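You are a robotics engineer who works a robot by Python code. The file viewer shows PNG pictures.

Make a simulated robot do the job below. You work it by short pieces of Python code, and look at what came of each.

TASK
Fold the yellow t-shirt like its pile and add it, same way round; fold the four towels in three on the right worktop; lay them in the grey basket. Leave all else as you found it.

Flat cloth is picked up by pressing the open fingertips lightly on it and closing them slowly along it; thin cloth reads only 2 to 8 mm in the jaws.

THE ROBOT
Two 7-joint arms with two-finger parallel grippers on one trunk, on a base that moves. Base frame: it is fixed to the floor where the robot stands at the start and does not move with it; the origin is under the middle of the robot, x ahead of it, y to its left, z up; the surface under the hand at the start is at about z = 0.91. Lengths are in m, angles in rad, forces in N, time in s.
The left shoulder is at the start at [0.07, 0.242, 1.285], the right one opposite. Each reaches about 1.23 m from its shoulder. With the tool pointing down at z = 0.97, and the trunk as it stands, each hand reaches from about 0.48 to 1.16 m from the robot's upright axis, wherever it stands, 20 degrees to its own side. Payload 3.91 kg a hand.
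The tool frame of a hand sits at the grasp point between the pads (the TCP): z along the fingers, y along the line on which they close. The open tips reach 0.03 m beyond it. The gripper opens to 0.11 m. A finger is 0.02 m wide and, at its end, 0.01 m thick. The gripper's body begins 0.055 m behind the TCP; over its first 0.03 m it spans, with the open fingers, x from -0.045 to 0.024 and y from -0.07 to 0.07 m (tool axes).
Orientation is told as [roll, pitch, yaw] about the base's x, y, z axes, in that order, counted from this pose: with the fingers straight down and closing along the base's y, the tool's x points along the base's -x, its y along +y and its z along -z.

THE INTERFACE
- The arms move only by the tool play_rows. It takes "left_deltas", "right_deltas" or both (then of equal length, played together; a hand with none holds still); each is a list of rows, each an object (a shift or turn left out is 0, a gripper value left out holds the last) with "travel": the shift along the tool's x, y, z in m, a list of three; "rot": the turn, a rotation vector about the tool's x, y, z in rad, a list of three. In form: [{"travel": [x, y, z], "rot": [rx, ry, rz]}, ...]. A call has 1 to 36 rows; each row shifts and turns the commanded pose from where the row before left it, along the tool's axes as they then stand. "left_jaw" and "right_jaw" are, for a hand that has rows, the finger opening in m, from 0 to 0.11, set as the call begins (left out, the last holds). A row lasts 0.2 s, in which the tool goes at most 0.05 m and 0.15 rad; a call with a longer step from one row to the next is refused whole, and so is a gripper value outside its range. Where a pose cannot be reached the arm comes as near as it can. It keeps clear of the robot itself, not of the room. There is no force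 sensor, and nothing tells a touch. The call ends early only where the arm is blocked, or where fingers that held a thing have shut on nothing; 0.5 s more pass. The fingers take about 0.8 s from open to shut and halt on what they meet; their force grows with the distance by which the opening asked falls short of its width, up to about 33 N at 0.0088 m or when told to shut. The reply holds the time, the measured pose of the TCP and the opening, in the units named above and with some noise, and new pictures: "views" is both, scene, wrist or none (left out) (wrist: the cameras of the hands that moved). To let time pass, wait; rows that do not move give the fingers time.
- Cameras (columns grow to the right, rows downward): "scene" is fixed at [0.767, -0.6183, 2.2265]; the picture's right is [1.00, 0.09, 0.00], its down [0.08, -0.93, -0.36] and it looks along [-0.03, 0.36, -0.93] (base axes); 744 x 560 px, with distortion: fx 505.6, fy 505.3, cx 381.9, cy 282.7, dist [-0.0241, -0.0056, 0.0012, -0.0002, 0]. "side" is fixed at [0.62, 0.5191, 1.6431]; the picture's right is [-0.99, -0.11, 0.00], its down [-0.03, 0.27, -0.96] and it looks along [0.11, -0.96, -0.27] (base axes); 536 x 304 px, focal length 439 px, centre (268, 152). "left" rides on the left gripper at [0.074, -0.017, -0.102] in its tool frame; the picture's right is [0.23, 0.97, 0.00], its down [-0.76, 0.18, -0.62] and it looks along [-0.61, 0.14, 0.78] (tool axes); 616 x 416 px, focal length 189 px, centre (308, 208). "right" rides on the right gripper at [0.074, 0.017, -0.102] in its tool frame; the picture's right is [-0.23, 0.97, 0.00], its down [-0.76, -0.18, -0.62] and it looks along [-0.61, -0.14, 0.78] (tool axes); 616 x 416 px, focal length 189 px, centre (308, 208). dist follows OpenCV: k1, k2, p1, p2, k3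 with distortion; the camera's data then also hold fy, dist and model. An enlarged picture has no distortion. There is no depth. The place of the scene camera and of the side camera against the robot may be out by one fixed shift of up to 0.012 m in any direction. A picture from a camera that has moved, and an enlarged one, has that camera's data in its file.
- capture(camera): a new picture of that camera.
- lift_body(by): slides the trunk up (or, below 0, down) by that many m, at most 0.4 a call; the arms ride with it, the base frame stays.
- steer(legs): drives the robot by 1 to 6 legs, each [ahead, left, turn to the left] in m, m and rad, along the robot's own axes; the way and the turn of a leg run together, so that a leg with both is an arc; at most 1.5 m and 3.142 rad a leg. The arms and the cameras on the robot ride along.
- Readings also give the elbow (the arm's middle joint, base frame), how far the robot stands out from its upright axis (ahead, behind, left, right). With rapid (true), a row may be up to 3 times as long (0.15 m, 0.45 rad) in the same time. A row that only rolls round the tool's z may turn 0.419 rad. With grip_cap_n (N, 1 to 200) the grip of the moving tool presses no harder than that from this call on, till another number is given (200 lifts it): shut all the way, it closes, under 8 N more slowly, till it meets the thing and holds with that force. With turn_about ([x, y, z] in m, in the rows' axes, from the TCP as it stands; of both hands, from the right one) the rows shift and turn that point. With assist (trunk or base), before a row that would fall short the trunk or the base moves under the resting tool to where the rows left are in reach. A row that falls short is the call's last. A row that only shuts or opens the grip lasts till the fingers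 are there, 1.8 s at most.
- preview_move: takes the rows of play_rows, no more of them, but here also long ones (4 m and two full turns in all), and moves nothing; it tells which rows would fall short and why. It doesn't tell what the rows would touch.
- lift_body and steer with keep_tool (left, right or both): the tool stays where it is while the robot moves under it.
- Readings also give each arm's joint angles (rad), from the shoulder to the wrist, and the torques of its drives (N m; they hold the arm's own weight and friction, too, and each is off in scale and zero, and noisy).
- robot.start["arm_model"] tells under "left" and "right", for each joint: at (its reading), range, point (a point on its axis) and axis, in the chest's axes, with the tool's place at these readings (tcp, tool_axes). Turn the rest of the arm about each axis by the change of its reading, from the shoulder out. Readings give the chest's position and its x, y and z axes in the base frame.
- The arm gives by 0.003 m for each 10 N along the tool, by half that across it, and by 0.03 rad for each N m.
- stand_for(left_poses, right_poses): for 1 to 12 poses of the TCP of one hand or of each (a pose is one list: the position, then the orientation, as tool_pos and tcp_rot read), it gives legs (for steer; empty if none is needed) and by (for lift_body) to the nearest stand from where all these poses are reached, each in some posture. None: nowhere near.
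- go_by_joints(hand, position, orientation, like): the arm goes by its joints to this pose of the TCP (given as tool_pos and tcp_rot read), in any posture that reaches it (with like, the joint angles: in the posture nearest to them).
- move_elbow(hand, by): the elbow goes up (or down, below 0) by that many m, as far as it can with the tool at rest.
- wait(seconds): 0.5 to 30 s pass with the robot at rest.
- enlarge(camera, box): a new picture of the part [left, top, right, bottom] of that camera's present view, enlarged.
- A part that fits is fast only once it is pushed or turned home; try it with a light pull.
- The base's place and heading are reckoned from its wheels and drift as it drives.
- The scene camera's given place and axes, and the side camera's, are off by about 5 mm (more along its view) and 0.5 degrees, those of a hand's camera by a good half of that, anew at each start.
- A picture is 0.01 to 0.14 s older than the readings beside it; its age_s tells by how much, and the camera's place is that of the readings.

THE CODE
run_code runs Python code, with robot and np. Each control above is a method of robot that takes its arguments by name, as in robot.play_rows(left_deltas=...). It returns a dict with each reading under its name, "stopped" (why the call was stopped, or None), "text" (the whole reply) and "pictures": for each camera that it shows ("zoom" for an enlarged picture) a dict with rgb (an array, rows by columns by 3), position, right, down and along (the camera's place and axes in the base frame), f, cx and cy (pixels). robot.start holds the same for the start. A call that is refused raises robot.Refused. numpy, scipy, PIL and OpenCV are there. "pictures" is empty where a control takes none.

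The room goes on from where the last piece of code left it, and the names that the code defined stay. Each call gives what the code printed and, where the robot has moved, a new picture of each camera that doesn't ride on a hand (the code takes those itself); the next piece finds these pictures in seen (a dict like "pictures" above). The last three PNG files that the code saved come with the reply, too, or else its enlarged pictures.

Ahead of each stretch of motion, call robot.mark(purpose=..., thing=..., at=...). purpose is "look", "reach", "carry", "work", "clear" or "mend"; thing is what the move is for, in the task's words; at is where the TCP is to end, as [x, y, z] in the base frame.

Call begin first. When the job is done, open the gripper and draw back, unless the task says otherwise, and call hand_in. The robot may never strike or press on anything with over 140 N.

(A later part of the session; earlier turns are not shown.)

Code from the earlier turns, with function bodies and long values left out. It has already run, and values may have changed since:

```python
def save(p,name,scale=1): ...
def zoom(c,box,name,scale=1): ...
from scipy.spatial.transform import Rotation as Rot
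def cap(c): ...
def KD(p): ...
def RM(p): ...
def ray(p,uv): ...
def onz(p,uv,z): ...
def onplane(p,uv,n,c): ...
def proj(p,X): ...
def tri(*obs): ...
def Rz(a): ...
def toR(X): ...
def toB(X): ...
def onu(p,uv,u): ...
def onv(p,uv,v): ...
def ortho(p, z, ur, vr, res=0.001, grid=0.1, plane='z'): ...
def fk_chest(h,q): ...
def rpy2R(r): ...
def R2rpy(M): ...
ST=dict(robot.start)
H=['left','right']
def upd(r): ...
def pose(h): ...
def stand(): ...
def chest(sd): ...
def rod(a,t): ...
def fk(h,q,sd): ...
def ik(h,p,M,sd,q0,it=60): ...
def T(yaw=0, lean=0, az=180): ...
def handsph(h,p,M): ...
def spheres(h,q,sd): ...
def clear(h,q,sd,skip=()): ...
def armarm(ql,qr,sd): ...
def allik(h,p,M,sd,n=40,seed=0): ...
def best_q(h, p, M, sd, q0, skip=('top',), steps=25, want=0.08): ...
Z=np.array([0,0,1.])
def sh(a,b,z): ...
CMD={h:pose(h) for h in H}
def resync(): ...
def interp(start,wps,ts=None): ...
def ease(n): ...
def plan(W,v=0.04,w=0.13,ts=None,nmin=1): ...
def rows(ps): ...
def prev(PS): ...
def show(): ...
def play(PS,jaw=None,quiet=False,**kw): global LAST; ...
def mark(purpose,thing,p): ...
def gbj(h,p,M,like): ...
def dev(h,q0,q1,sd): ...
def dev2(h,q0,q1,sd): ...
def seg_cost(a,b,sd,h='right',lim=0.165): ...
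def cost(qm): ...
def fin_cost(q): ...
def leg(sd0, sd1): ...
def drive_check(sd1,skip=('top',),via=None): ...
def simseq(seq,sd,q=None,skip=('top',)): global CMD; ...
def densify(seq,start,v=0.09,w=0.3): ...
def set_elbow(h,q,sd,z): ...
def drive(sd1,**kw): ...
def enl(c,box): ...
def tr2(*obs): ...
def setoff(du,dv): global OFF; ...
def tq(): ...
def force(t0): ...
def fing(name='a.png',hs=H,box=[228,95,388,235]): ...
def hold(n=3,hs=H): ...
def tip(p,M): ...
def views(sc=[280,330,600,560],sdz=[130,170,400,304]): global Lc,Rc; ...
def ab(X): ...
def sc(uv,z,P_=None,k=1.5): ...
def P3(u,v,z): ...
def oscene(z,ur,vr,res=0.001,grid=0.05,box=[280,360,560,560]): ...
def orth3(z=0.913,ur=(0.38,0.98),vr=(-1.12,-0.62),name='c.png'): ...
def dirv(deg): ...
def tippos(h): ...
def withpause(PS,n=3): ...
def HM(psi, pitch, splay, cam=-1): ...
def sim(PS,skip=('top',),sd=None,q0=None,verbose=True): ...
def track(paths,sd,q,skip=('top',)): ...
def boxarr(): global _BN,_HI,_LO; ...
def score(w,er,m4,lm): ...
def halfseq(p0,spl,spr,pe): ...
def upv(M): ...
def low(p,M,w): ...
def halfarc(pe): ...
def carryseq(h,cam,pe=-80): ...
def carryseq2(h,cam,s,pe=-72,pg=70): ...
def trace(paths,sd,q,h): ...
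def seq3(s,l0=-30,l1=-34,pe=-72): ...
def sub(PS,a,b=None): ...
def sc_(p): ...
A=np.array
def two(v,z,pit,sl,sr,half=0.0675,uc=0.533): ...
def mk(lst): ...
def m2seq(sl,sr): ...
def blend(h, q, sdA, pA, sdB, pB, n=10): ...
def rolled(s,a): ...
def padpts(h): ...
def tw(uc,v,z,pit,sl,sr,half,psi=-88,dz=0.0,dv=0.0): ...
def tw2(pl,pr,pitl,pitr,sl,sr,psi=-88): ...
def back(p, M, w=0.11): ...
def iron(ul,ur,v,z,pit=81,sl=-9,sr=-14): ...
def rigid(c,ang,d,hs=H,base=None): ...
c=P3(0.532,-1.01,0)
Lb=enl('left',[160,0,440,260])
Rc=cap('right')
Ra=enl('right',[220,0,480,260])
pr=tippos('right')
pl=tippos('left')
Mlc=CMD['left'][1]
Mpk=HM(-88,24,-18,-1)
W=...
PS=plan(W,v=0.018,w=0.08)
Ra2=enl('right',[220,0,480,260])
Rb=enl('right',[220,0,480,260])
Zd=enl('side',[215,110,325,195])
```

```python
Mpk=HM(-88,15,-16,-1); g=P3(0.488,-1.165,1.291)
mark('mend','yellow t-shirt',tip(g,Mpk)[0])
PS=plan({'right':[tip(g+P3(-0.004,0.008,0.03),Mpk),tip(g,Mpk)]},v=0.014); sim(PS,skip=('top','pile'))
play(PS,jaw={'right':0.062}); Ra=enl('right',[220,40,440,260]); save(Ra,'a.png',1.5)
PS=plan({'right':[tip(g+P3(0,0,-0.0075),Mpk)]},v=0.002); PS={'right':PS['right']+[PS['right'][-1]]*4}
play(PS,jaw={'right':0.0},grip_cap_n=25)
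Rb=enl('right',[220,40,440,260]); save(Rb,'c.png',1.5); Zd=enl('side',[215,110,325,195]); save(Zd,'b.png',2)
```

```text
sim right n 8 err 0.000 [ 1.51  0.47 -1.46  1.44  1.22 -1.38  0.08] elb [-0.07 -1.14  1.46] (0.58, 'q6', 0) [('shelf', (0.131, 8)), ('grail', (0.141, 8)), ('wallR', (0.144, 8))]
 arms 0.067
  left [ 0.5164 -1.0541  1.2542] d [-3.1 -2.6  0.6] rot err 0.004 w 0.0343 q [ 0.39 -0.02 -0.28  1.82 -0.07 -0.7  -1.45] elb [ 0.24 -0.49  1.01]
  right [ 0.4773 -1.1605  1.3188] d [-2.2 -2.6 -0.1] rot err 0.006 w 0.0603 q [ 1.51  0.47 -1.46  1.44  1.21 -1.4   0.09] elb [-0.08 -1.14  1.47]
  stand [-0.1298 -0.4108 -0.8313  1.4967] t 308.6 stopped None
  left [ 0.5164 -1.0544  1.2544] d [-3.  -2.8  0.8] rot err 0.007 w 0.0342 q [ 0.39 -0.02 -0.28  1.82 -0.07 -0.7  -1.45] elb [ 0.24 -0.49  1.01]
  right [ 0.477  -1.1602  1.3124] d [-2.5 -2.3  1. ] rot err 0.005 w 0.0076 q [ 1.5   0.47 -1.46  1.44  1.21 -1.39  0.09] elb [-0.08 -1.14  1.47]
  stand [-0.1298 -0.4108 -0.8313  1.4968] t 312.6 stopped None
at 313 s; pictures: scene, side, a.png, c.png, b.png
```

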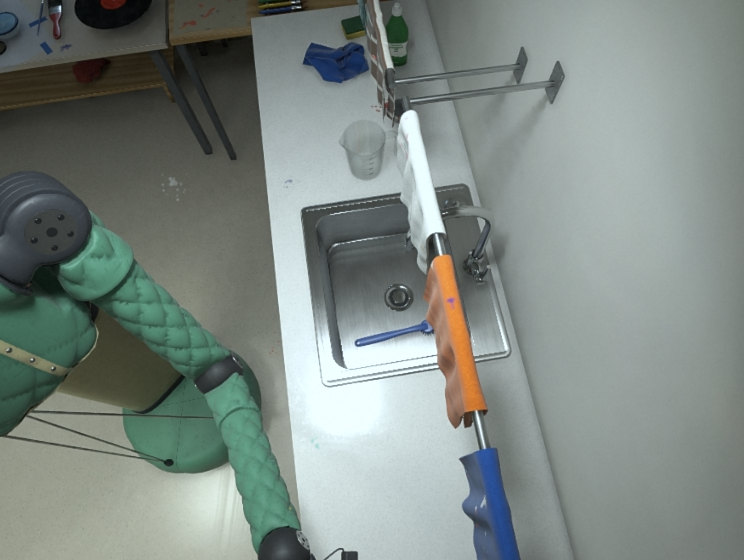

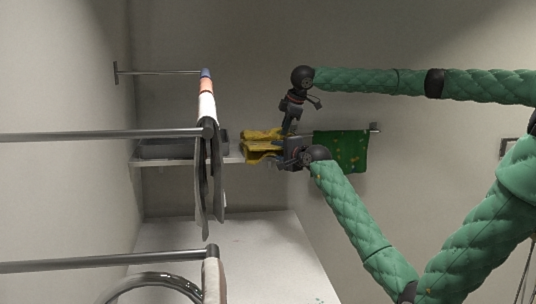

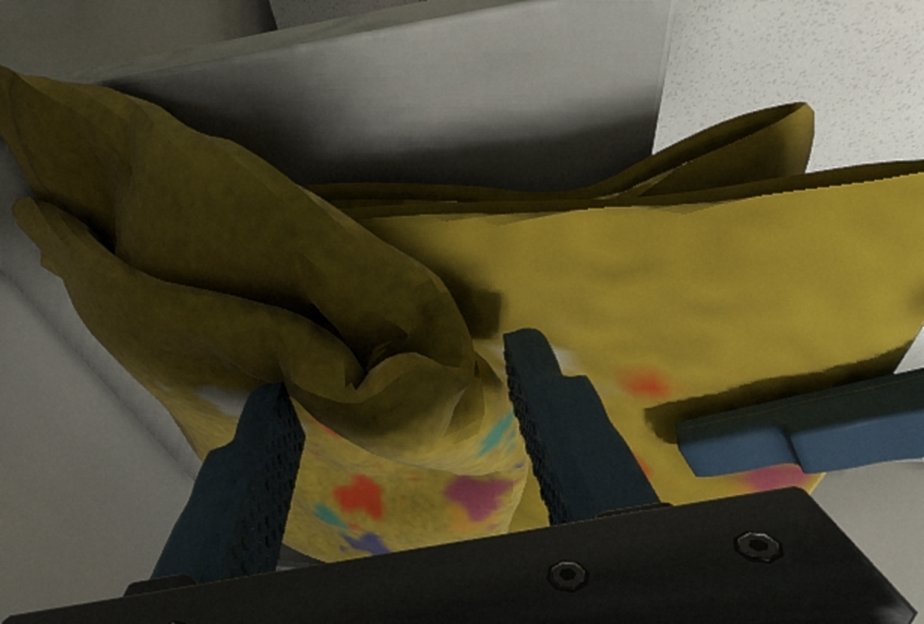

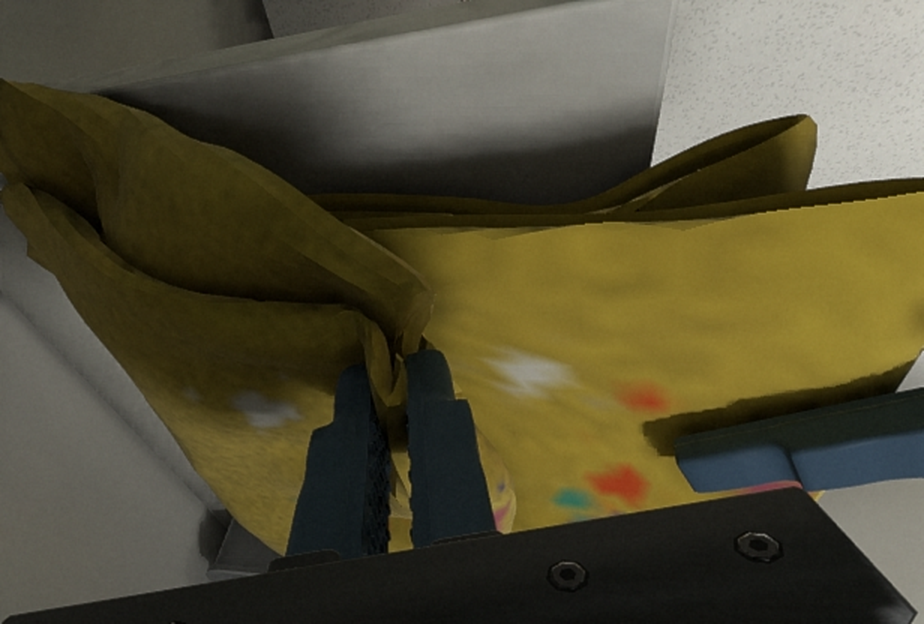

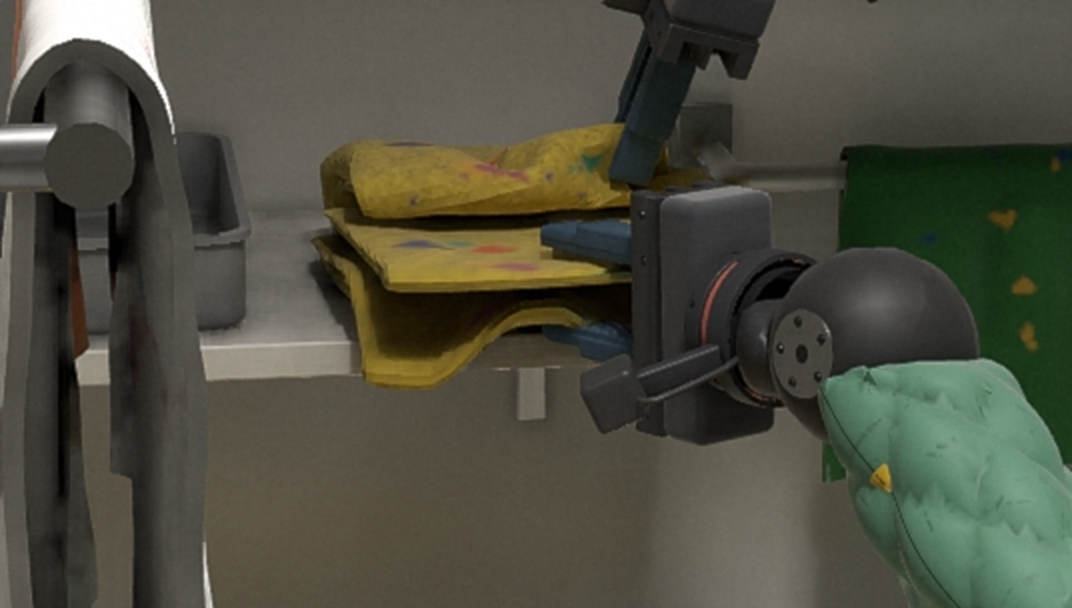

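```python
Mh1=HM(-88,26,-36,-1)
PS=plan({'right':[tip(P3(0.488,-1.160,1.32),HM(-88,19,-23,-1)),tip(P3(0.488,-1.160,1.385),Mh1)]},v=0.015,w=0.07); sim(PS,skip=('top','pile'))
mark('mend','yellow t-shirt',PS['right'][-1][0])
play(PS)
Rb=enl('right',[160,20,480,260]); save(Rb,'c.png',1.6); Zd=enl('side',[215,90,325,175]); save(Zd,'b.png',2); Lb=enl('left',[200,0,480,260]); save(Lb,'a.png',1.6)
```

```text
sim right n 9 err 0.000 [ 1.52  0.59 -1.4   1.65  1.01 -1.16  0.12] elb [-0.13 -1.16  1.48] (0.63, 'q6', 0) [('shelf', (0.124, 0)), ('wallR', (0.132, 9)), ('grail', (0.135, 0))]
 arms 0.062
  left [ 0.5162 -1.0541  1.2542] d [-3.3 -2.5  0.6] rot err 0.003 w 0.0343 q [ 0.39 -0.02 -0.28  1.82 -0.07 -0.7  -1.45] elb [ 0.24 -0.49  1.01]
  right [ 0.4677 -1.1525  1.4066] d [-2.3 -2.5 -0.2] rot err 0.003 w 0.0073 q [ 1.52  0.58 -1.39  1.66  1.   -1.16  0.12] elb [-0.14 -1.15  1.48]
  stand [-0.1298 -0.4108 -0.8313  1.4948] t 315.3 stopped None
at 316 s; pictures: scene, side, c.png, b.png, a.png
```

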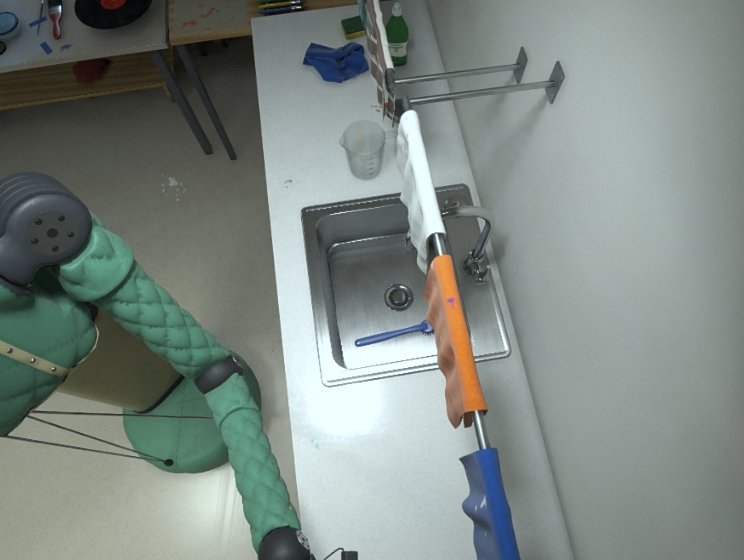

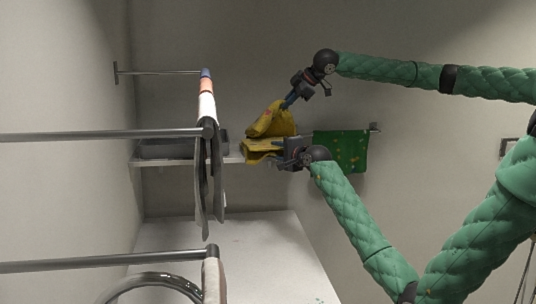

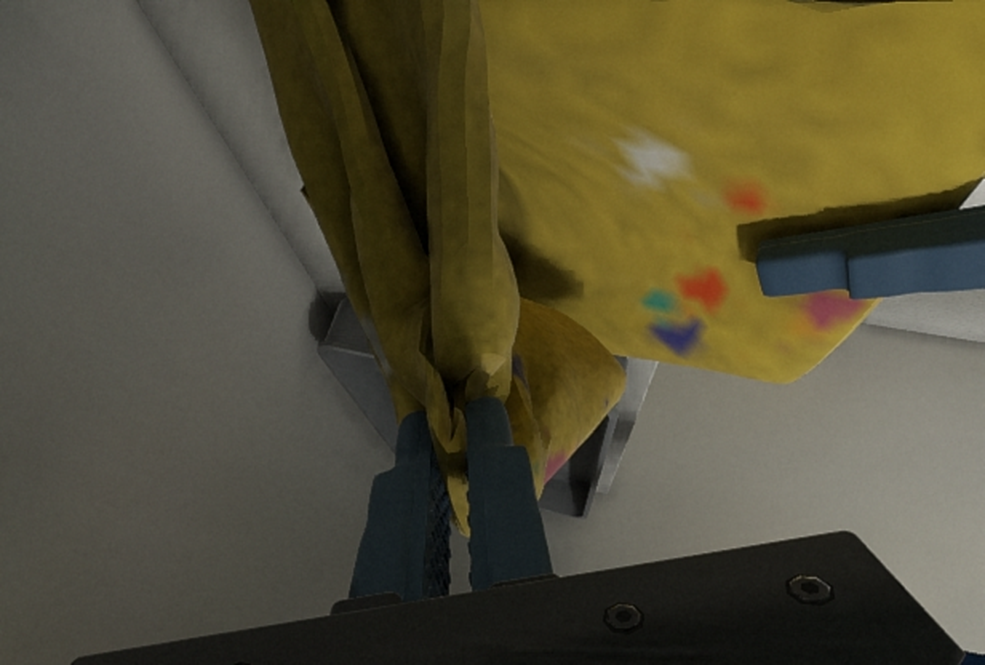

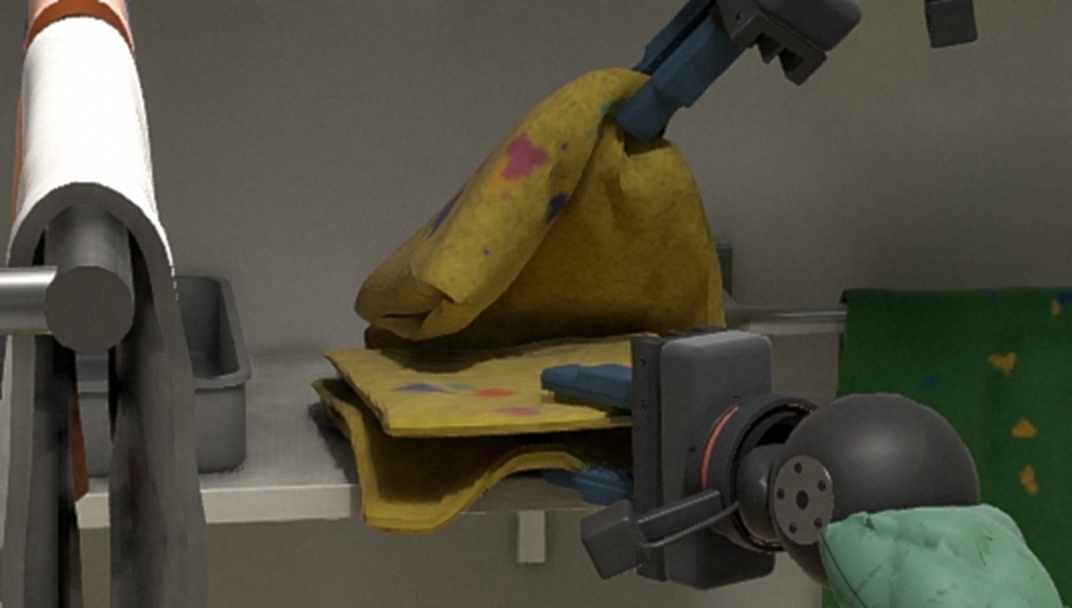

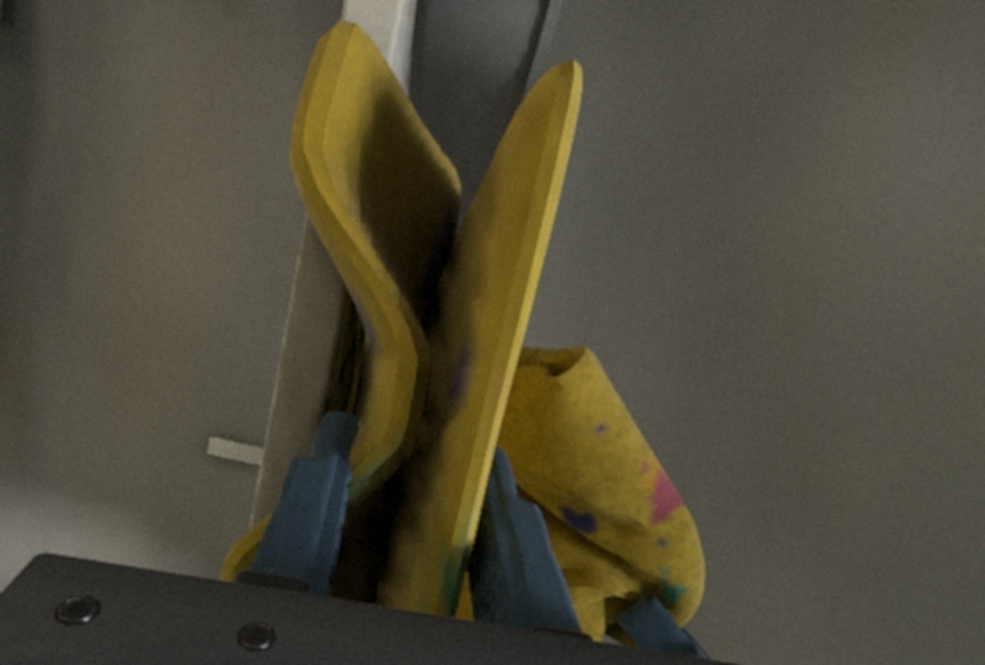

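```python
pl=tippos('left'); Mlc=CMD['left'][1]; print(pl)
Mlc2=Rot.from_rotvec(np.radians(3)*dirv(2)).as_matrix()@Mlc
print(Mlc[:,2],Mlc2[:,2])
W={'left':[tip(pl+P3(-0.001,-0.012,0.008),Mlc2),tip(pl+P3(-0.003,-0.04,0.011),Mlc2),tip(pl+P3(-0.004,-0.072,0.011),Mlc2)],
   'right':[tip(P3(0.489,-1.160,1.392),Mh1),tip(P3(0.491,-1.160,1.405),Mh1),tip(P3(0.492,-1.160,1.41),Mh1)]}
PS=plan(W,v=0.008); sim(PS,skip=('top','pile'))
mark('mend','pile of t-shirts',PS['left'][-1][0])
play(PS)
Rb=enl('right',[160,0,520,260]); save(Rb,'c.png',1.6); Zd=enl('side',[215,90,325,175]); save(Zd,'b.png',2); Lb=enl('left',[200,0,480,260]); save(Lb,'a.png',1.6)
```

```text
[ 0.5344 -1.0775  1.2515]
[ 0.4991 -0.8638 -0.0689] [ 0.499  -0.859  -0.1149]
 sim left n 12 err 0.000 [ 0.5  -0.1  -0.29  1.66 -0.13 -0.72 -1.44] elb [ 0.25 -0.56  1.04] (0.3, 'q2', 11) [('shelf', (0.015, 12)), ('top*', (0.108, 3)), ('basket', (0.162, 12))]
 sim right n 12 err 0.000 [ 1.54  0.57 -1.38  1.63  1.03 -1.18  0.1 ] elb [-0.13 -1.16  1.49] (0.83, 'q6', 12) [('wallR', (0.132, 0)), ('shelf', (0.195, 0)), ('green', (0.201, 0))]
 arms 0.099
  left [ 0.5113 -1.1232  1.2719] d [-4.1  0.5  6. ] rot err 0.017 w 0.0339 q [ 0.51 -0.09 -0.3   1.68 -0.12 -0.75 -1.45] elb [ 0.25 -0.56  1.04]
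  right [ 0.4715 -1.1516  1.4321] d [-2.5 -1.7  0.3] rot err 0.003 w 0.0073 q [ 1.55  0.57 -1.39  1.63  1.04 -1.18  0.1 ] elb [-0.14 -1.15  1.49]
  stand [-0.1299 -0.4109 -0.8313  1.4947] t 319.0 stopped None
at 320 s; pictures: scene, side, c.png, b.png, a.png
```

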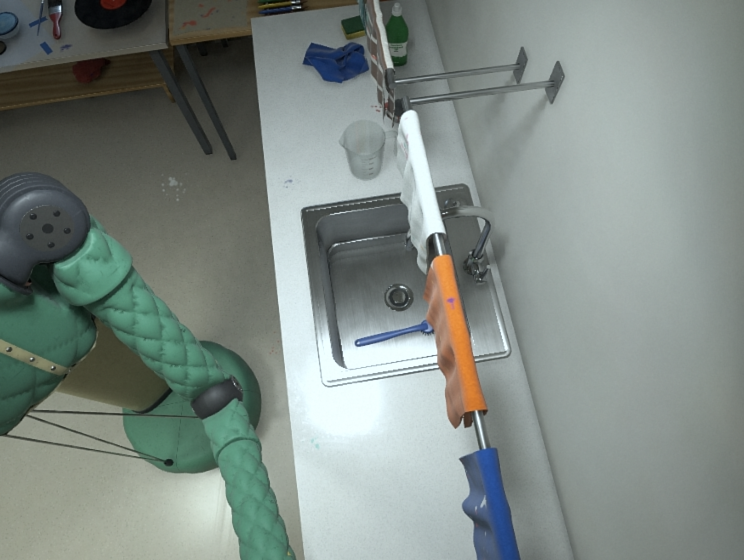

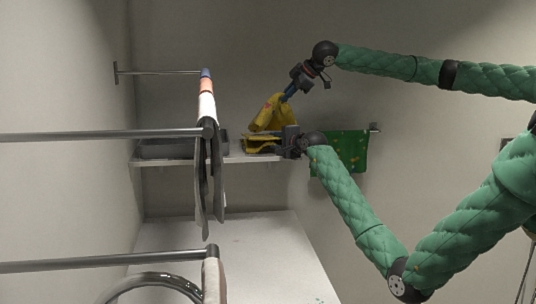

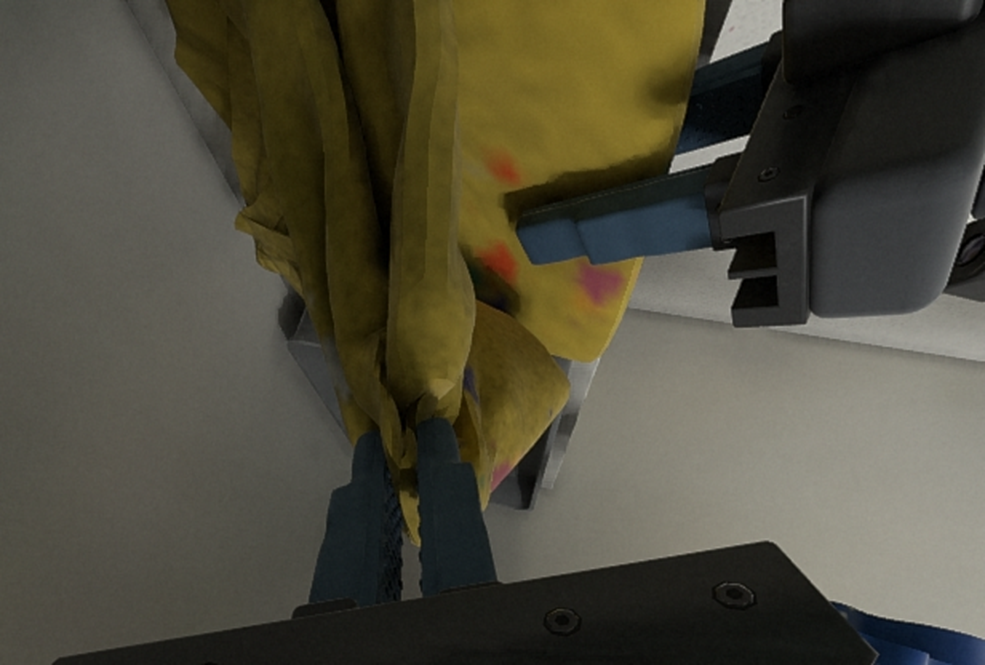

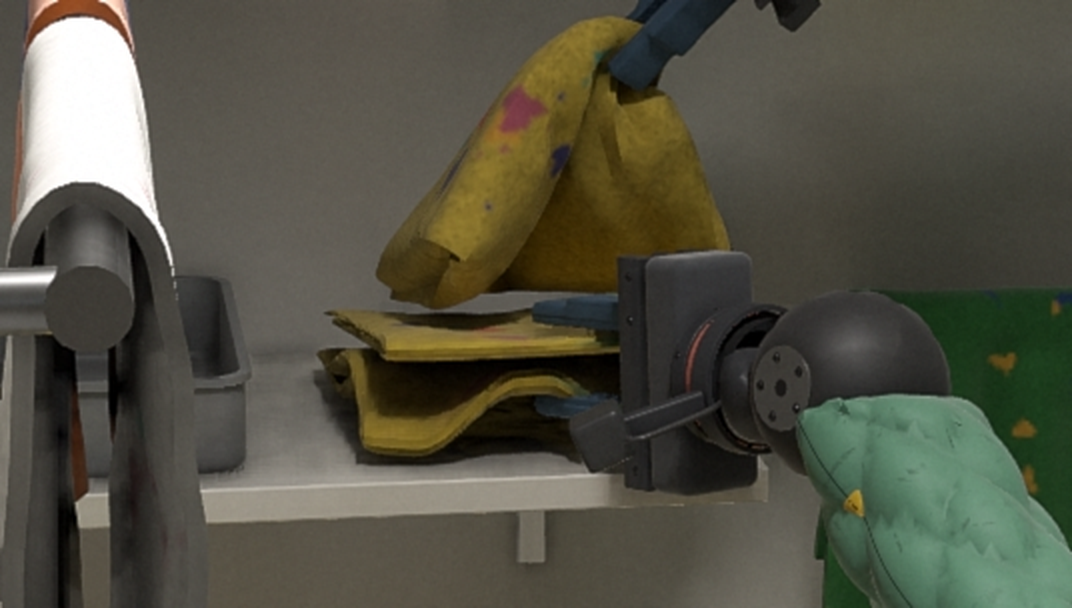

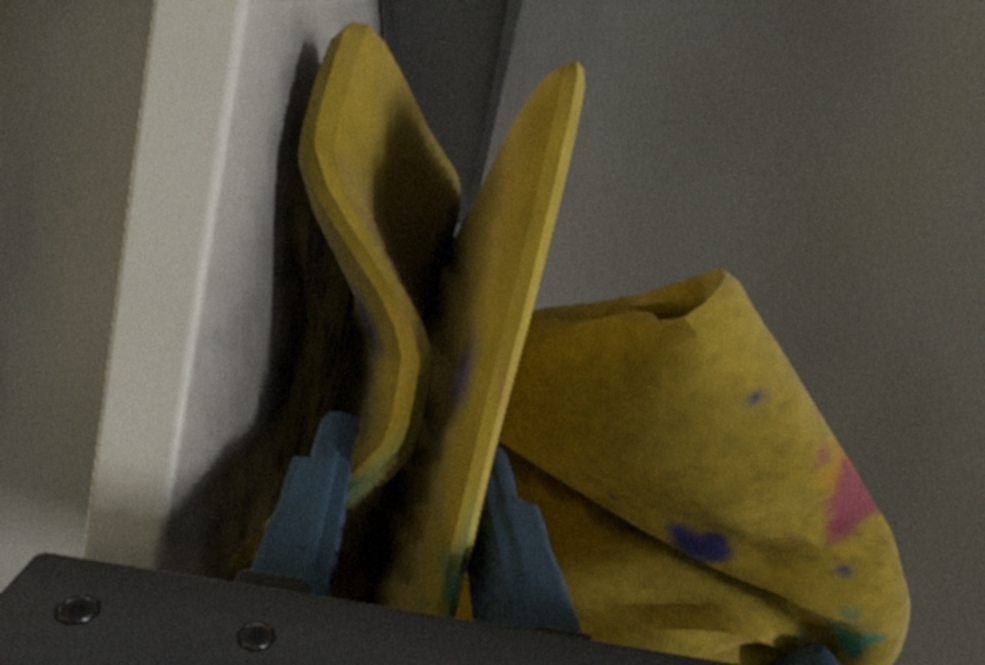

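```python
for i in range(2):
    upd(robot.wait(seconds=2.0)); print(((pose('left')[0]-CMD['left'][0])*1000).round(1),ST['left_grip_width'],ST['left_joint torques'])
Zd=enl('side',[215,110,325,175]); save(Zd,'b.png',2); Lb2=enl('left',[200,0,480,260]); save(Lb2,'a.png',1.6)
```

```text
[-4.2  0.1  5.8] 0.0339 [45.48, -18.2, 2.2, 5.85, 0.33, -0.63, 0.71]
[-4.3 -0.1  5.8] 0.0339 [46.15, -17.49, 2.6, 6.31, 0.41, -0.57, 0.72]
at 327 s; pictures: scene, side, b.png, a.png
```

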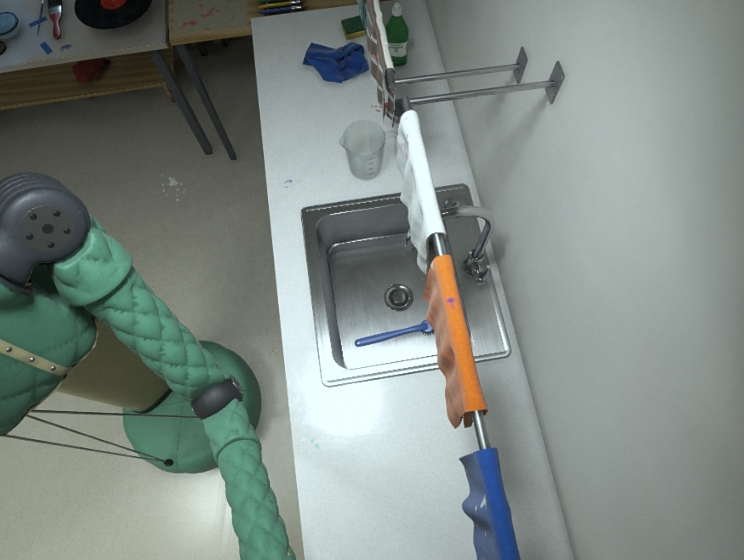

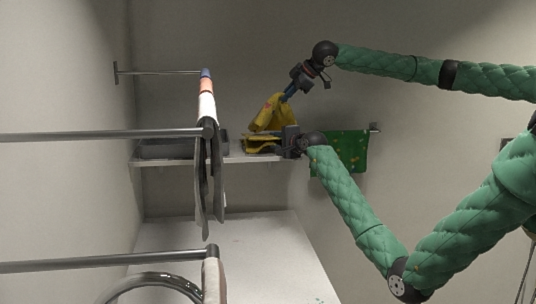

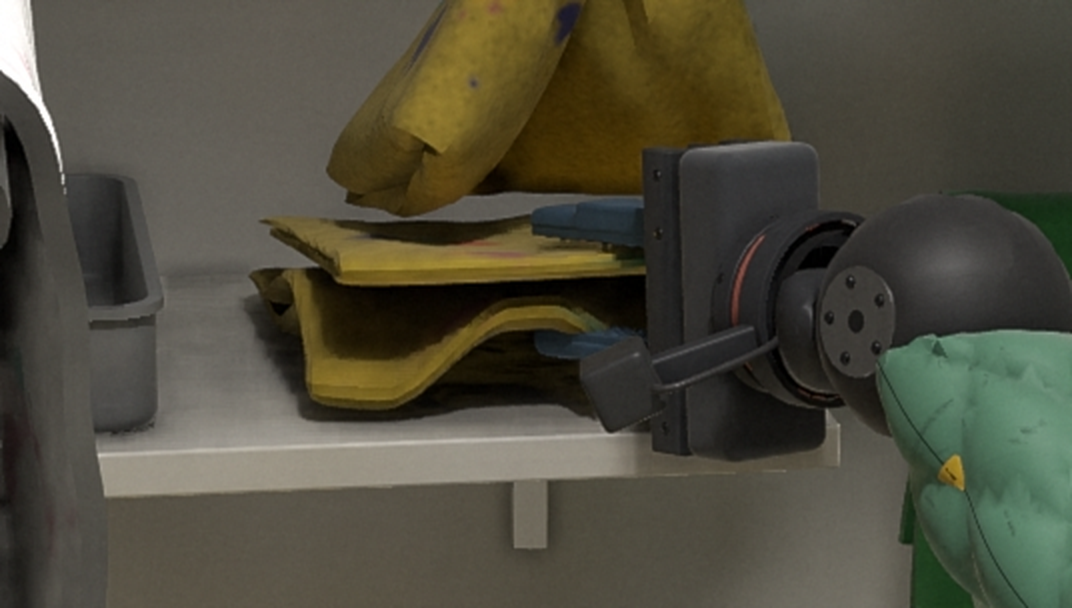

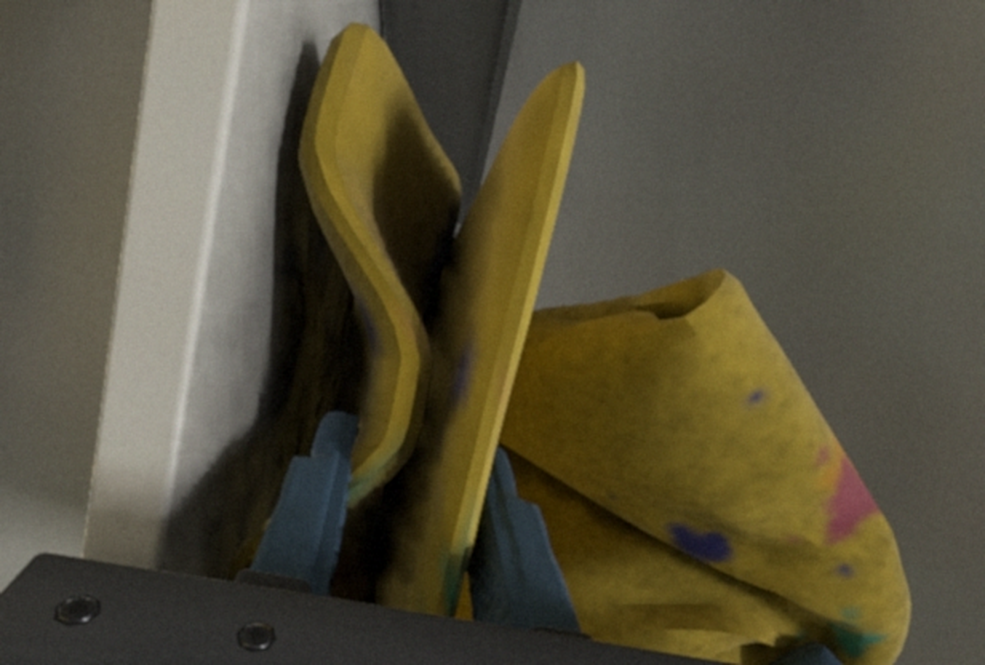

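```python
pl=tippos('left'); Mlc=CMD['left'][1]
mark('mend','pile of t-shirts',CMD['left'][0]+P3(0,0.004,-0.012))
for dz_ in (0.006,0.012):
    play(plan({'left':[tip(pl+P3(0,0.002,-dz_),Mlc)]},v=0.004),quiet=True)
    print(dz_,((pose('left')[0]-CMD['left'][0])*1000).round(1),ST['left_grip_width'],ST['left_joint torques'])
Zd=enl('side',[215,110,325,175]); save(Zd,'b.png',2); Lb2=enl('left',[200,0,480,260]); save(Lb2,'a.png',1.6)
```

```text
0.006 [-4.4 -1.6 11.2] 0.0338 [28.29, -11.32, 3.64, -3.14, 0.42, -2.74, 0.55]
0.012 [-4.9 -1.5 16.1] 0.0334 [12.94, -6.45, 2.78, -13.85, 0.27, -4.73, 0.54]
at 328 s; pictures: scene, side, b.png, a.png
```

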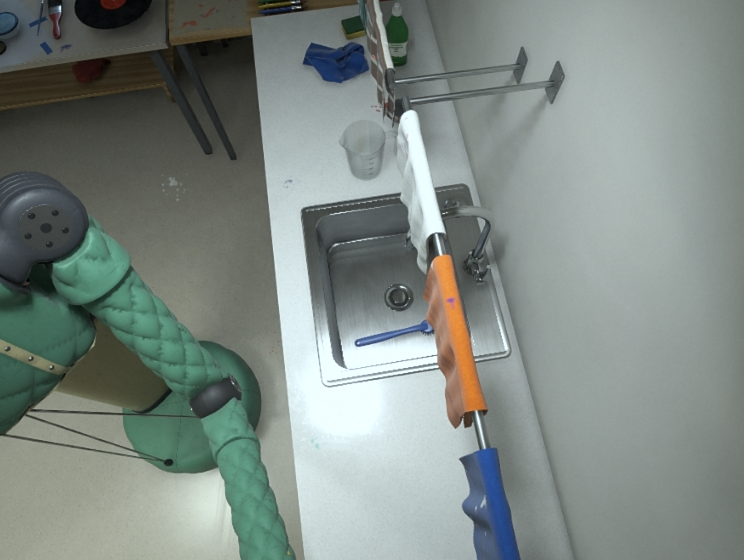

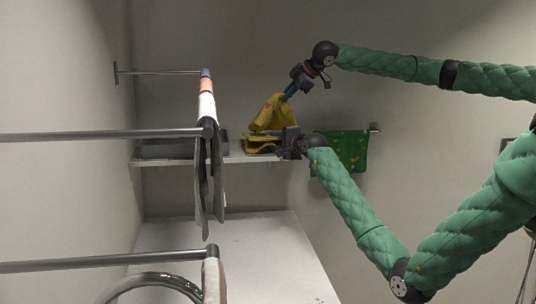

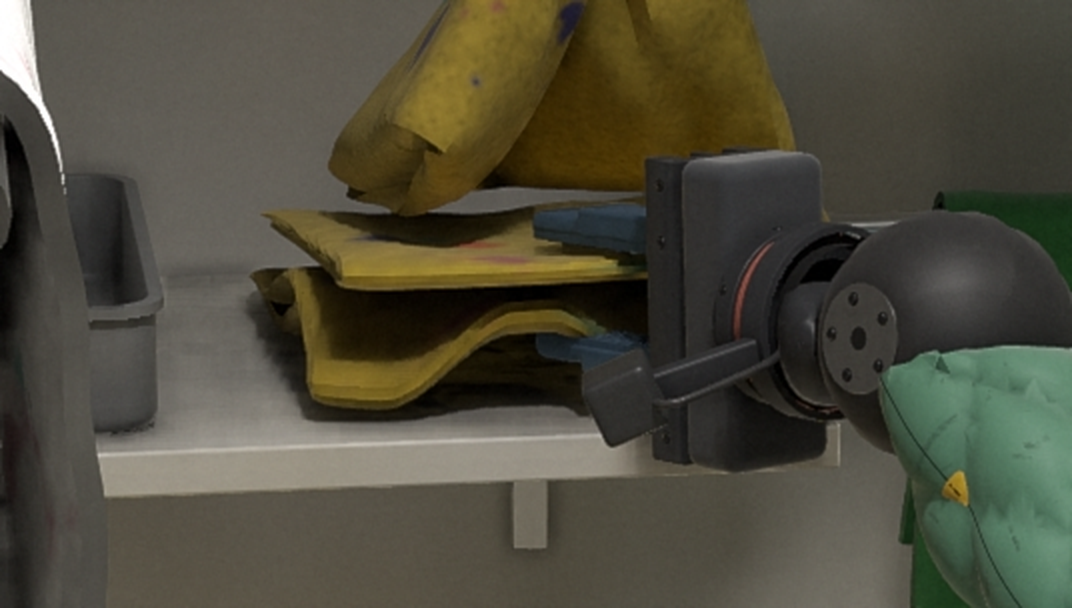

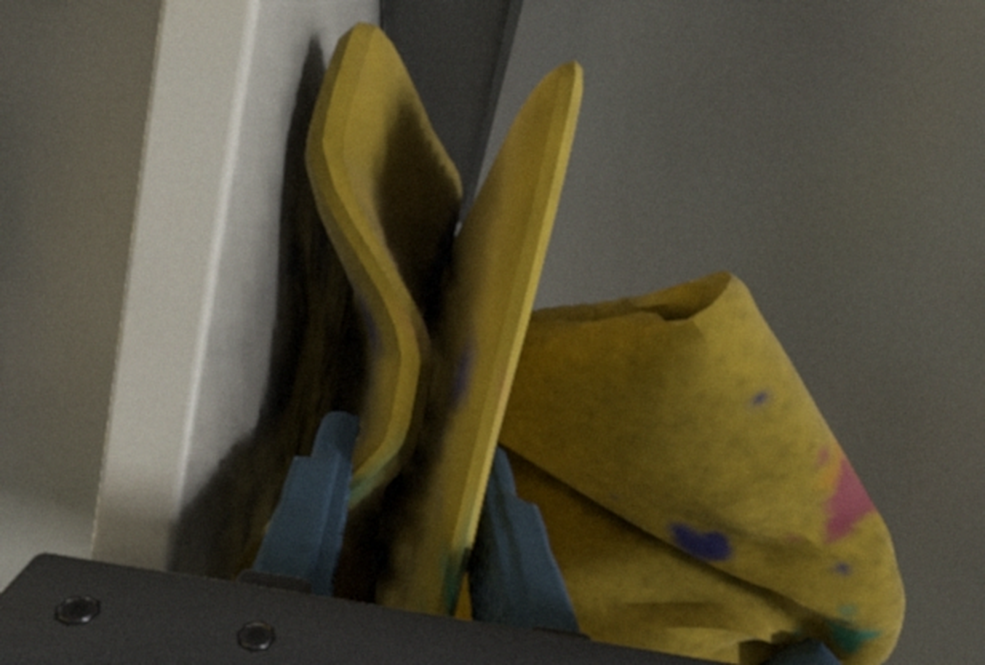

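```python
tA=np.array([46.15,-17.49,2.6,6.31,0.41,-0.57,0.72]); tB=np.array([12.94,-6.45,2.78,-13.85,0.27,-4.73,0.54]); tM=np.array([28.29,-11.32,3.64,-3.14,0.42,-2.74,0.55])
qL=np.array(ST['left_joint angles']); p,M,pts,axs=fk('left',qL,stand()); tp=p+0.03*M[:,2]
mark('mend','pile of t-shirts',pose('left')[0])
play(plan({'left':[tip(pl+P3(0,0.002,0.005),Mlc)]},v=0.008))
for a,b in [(tA,tB),(tM,tB)]:
    best=[]
    for s in np.arange(-0.12,0.10,0.005):
        for l in np.arange(-0.08,0.081,0.005):
            X=tp+s*M[:,2]+l*M[:,0]; J=np.cross(axs,X-pts); wt=np.array([0.3,0.3,0.5,0.5,3,3,3])
            F,*_=np.linalg.lstsq(J*wt[:,None],-(b-a)*wt,rcond=None); best.append((np.linalg.norm((J@F+(b-a))*wt),s,l,F,X))
    best.sort(key=lambda x:x[0]); e,s,l,F,X=best[0]; print(round(e,2),round(s,3),round(l,3),F.round(1),X.round(3))
Lb2=cap('left'); save(Lb2,'a.png',2); Rb=cap('right'); save(Rb,'c.png',2)
```

```text
left [ 0.5125 -1.1254  1.2721] d [-2.9 -3.7  1.2] rot err 0.007 w 0.0343 q [ 0.51 -0.09 -0.3   1.68 -0.12 -0.74 -1.44] elb [ 0.25 -0.56  1.04]
  right [ 0.472  -1.1529  1.4317] d [-2.  -2.9 -0.1] rot err 0.004 w 0.0073 q [ 1.55  0.57 -1.39  1.64  1.04 -1.18  0.11] elb [-0.14 -1.15  1.49]
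  stand [-0.1298 -0.4108 -0.8313  1.4944] t 329.5 stopped None
0.62 -0.12 -0.005 [-0.3 -7.8 40.8] [ 0.469 -1.045  1.279]
0.8 -0.12 -0.01 [-1.   0.2 19.9] [ 0.464 -1.048  1.279]
at 331 s; pictures: scene, side, a.png, c.png
```

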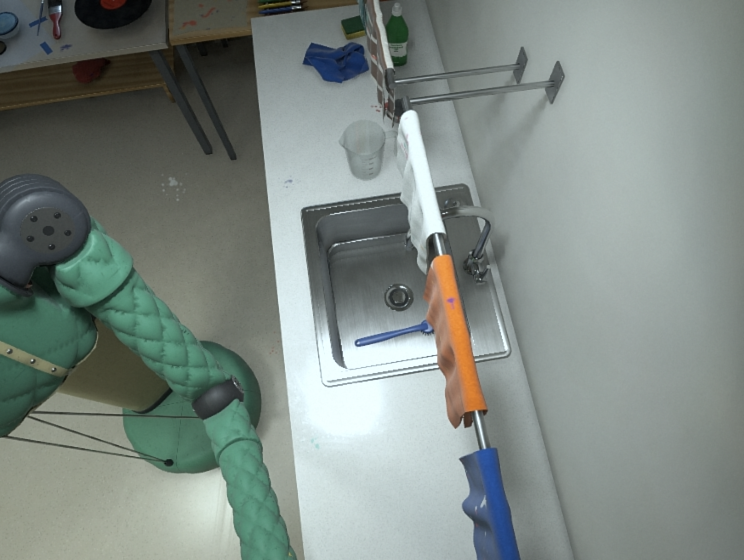

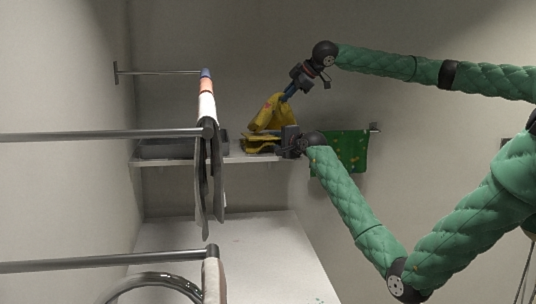

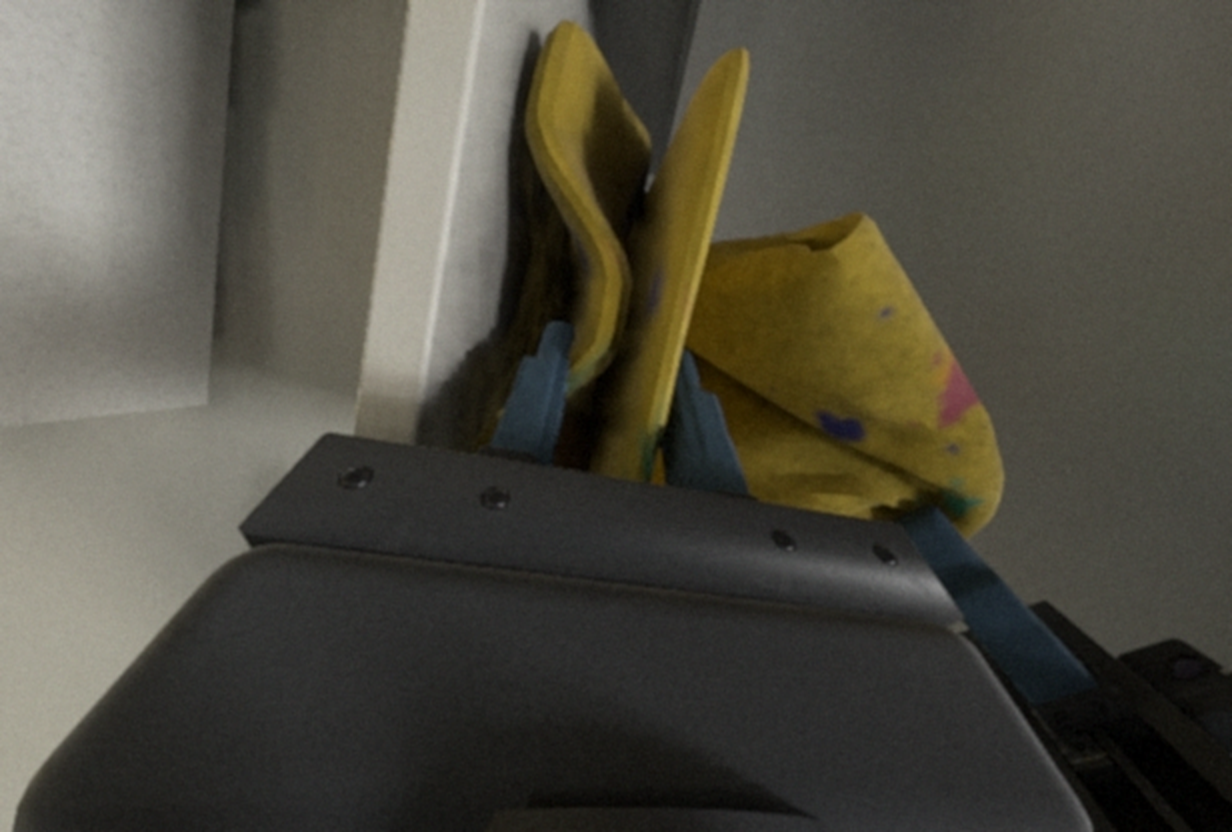

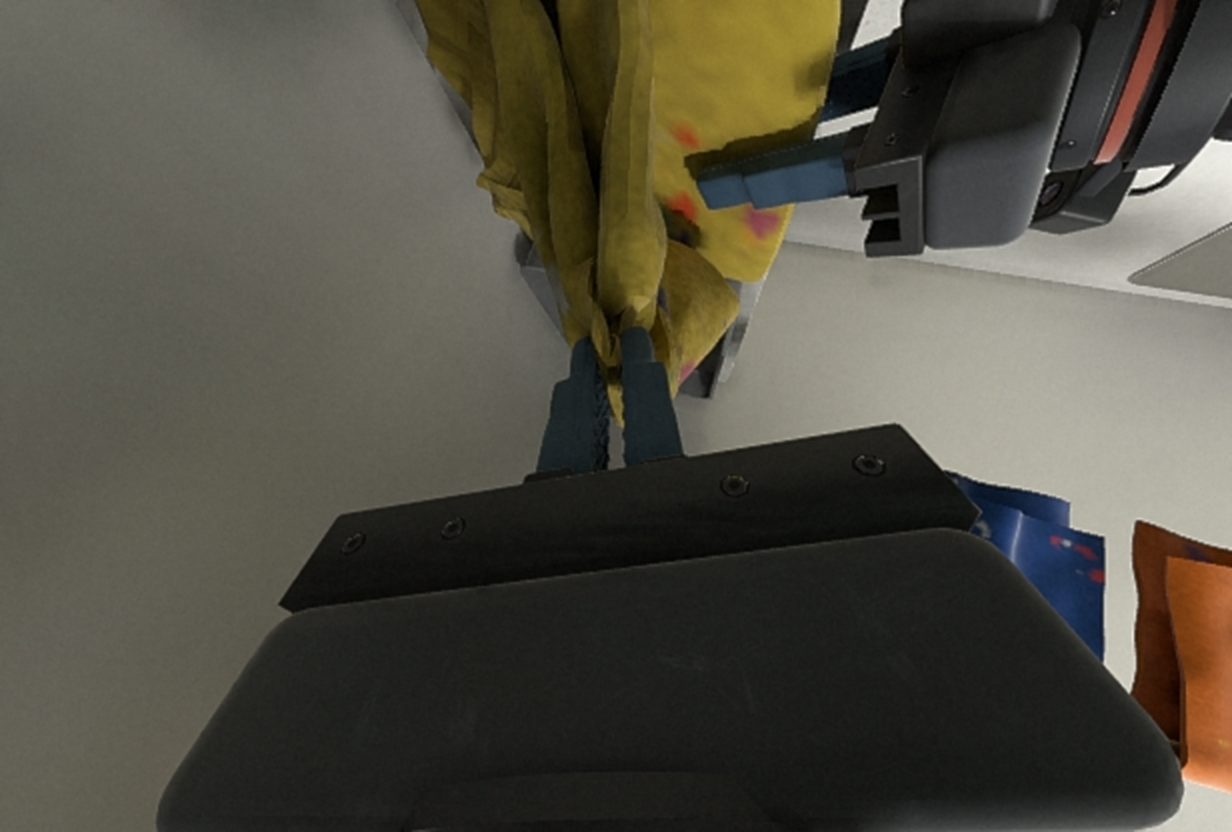

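```python
pl=tippos('left'); Mlc=CMD['left'][1]; print(pl)
mark('clear','pile of t-shirts',P3(0.50,-1.03,1.29))
PS=plan({'left':[tip(pl+P3(0,0.0,0.0085),Mlc)]},v=0.01); PS={'left':PS['left']+[PS['left'][-1]]*3}
play(PS,jaw={'left':0.076},grip_cap_n=25)
Zd=enl('side',[215,110,325,175]); save(Zd,'b.png',2); Lb2=enl('left',[200,0,480,260]); save(Lb2,'a.png',1.6)
```

```text
[ 0.5304 -1.1475  1.2675]
  left [ 0.5124 -1.1238  1.2881] d [-3.  -2.1  8.7] rot err 0.012 w 0.0723 q [ 0.52 -0.09 -0.3   1.69 -0.12 -0.74 -1.44] elb [ 0.25 -0.56  1.05]
  right [ 0.4716 -1.1522  1.4315] d [-2.4 -2.2 -0.3] rot err 0.004 w 0.0073 q [ 1.55  0.57 -1.39  1.63  1.04 -1.18  0.1 ] elb [-0.14 -1.15  1.49]
  stand [-0.1298 -0.4108 -0.8313  1.4948] t 331.6 stopped None
at 332 s; pictures: scene, side, b.png, a.png
```

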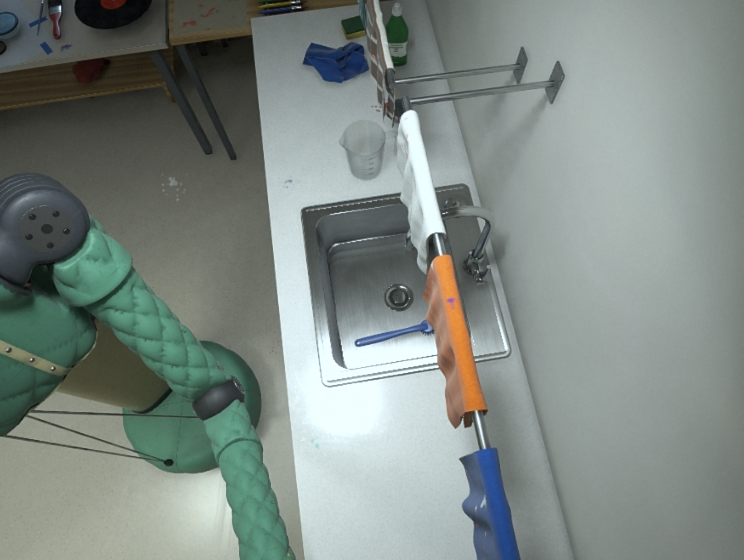

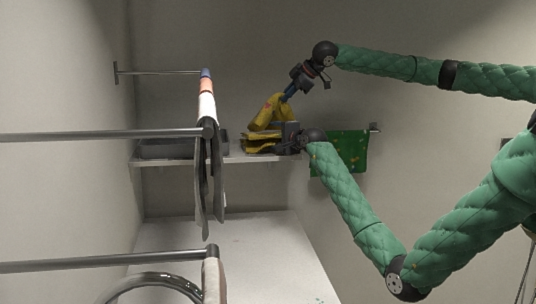

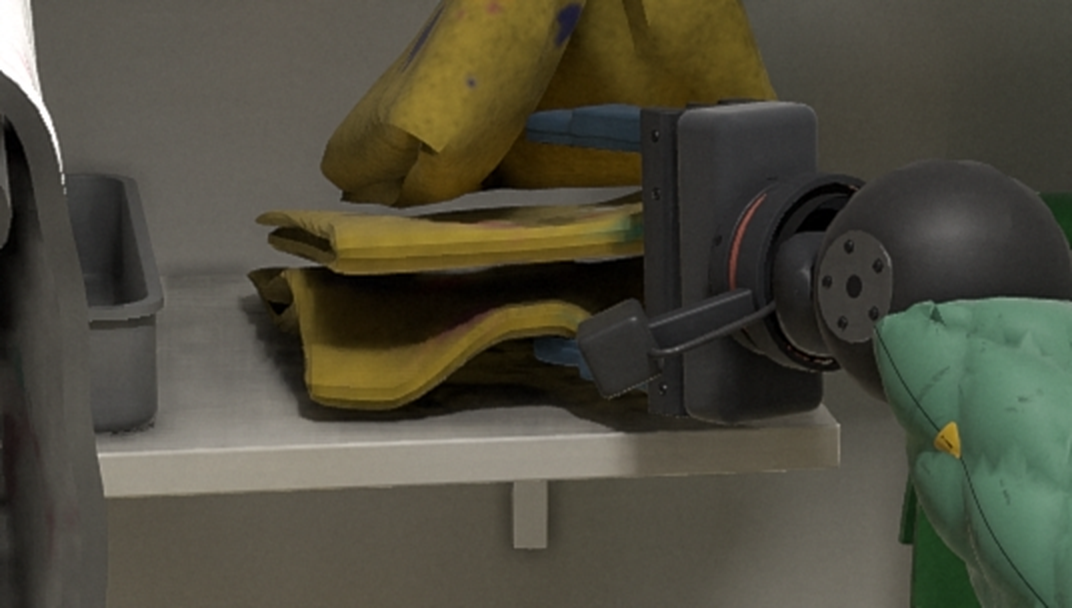

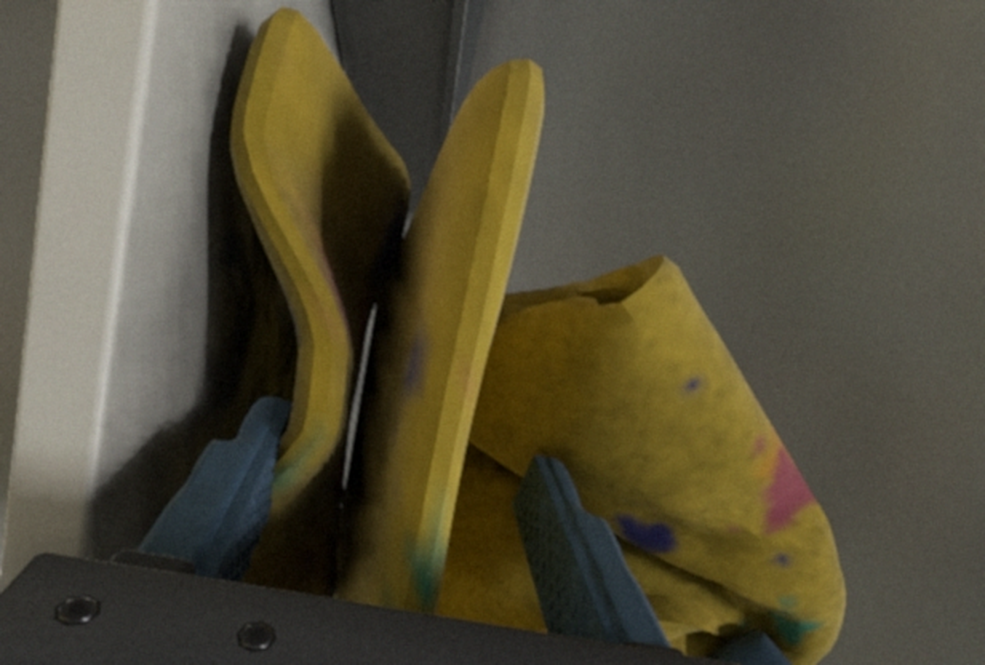

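```python
pa,Ma=pose('left'); Mlc=CMD['left'][1]
piv=pa-0.05*Mlc[:,2]-0.06*upv(Mlc); ax=np.cross(Z,Mlc[:,2]); ax/=np.linalg.norm(ax)
Rt=Rot.from_rotvec(ax*np.radians(9)).as_matrix(); M2=Rt@Mlc; p2=piv+Rt@(pa-piv)+P3(0.003,0.002,0.004); print(M2[:,2],p2)
hz=Mlc[:,2]*[1,1,0]; hz/=np.linalg.norm(hz)
PS=plan({'left':[(pa+P3(0.003,0.002,0.002),Mlc),(p2,M2),(p2-0.022*hz,M2)]},v=0.008,w=0.06)
mark('clear','pile of t-shirts',P3(0.50,-1.03,1.29))
play(PS)
Zd=enl('side',[215,110,325,175]); save(Zd,'b.png',2); Lb2=enl('left',[200,0,480,260]); save(Lb2,'a.png',1.6)
```

```text
[ 0.4838 -0.8329 -0.2689] [ 0.5193 -1.1285  1.2826]
  left [ 0.5053 -1.1117  1.2833] d [-2.9 -2.2  0.7] rot err 0.002 w 0.0757 q [ 0.53 -0.09 -0.3   1.74 -0.08 -0.97 -1.46] elb [ 0.25 -0.56  1.05]
  right [ 0.4713 -1.1525  1.4318] d [-2.7 -2.5 -0. ] rot err 0.004 w 0.0073 q [ 1.56  0.57 -1.39  1.64  1.03 -1.18  0.11] elb [-0.14 -1.15  1.49]
  stand [-0.1298 -0.4108 -0.8313  1.4944] t 335.2 stopped None
at 335 s; pictures: scene, side, b.png, a.png
```

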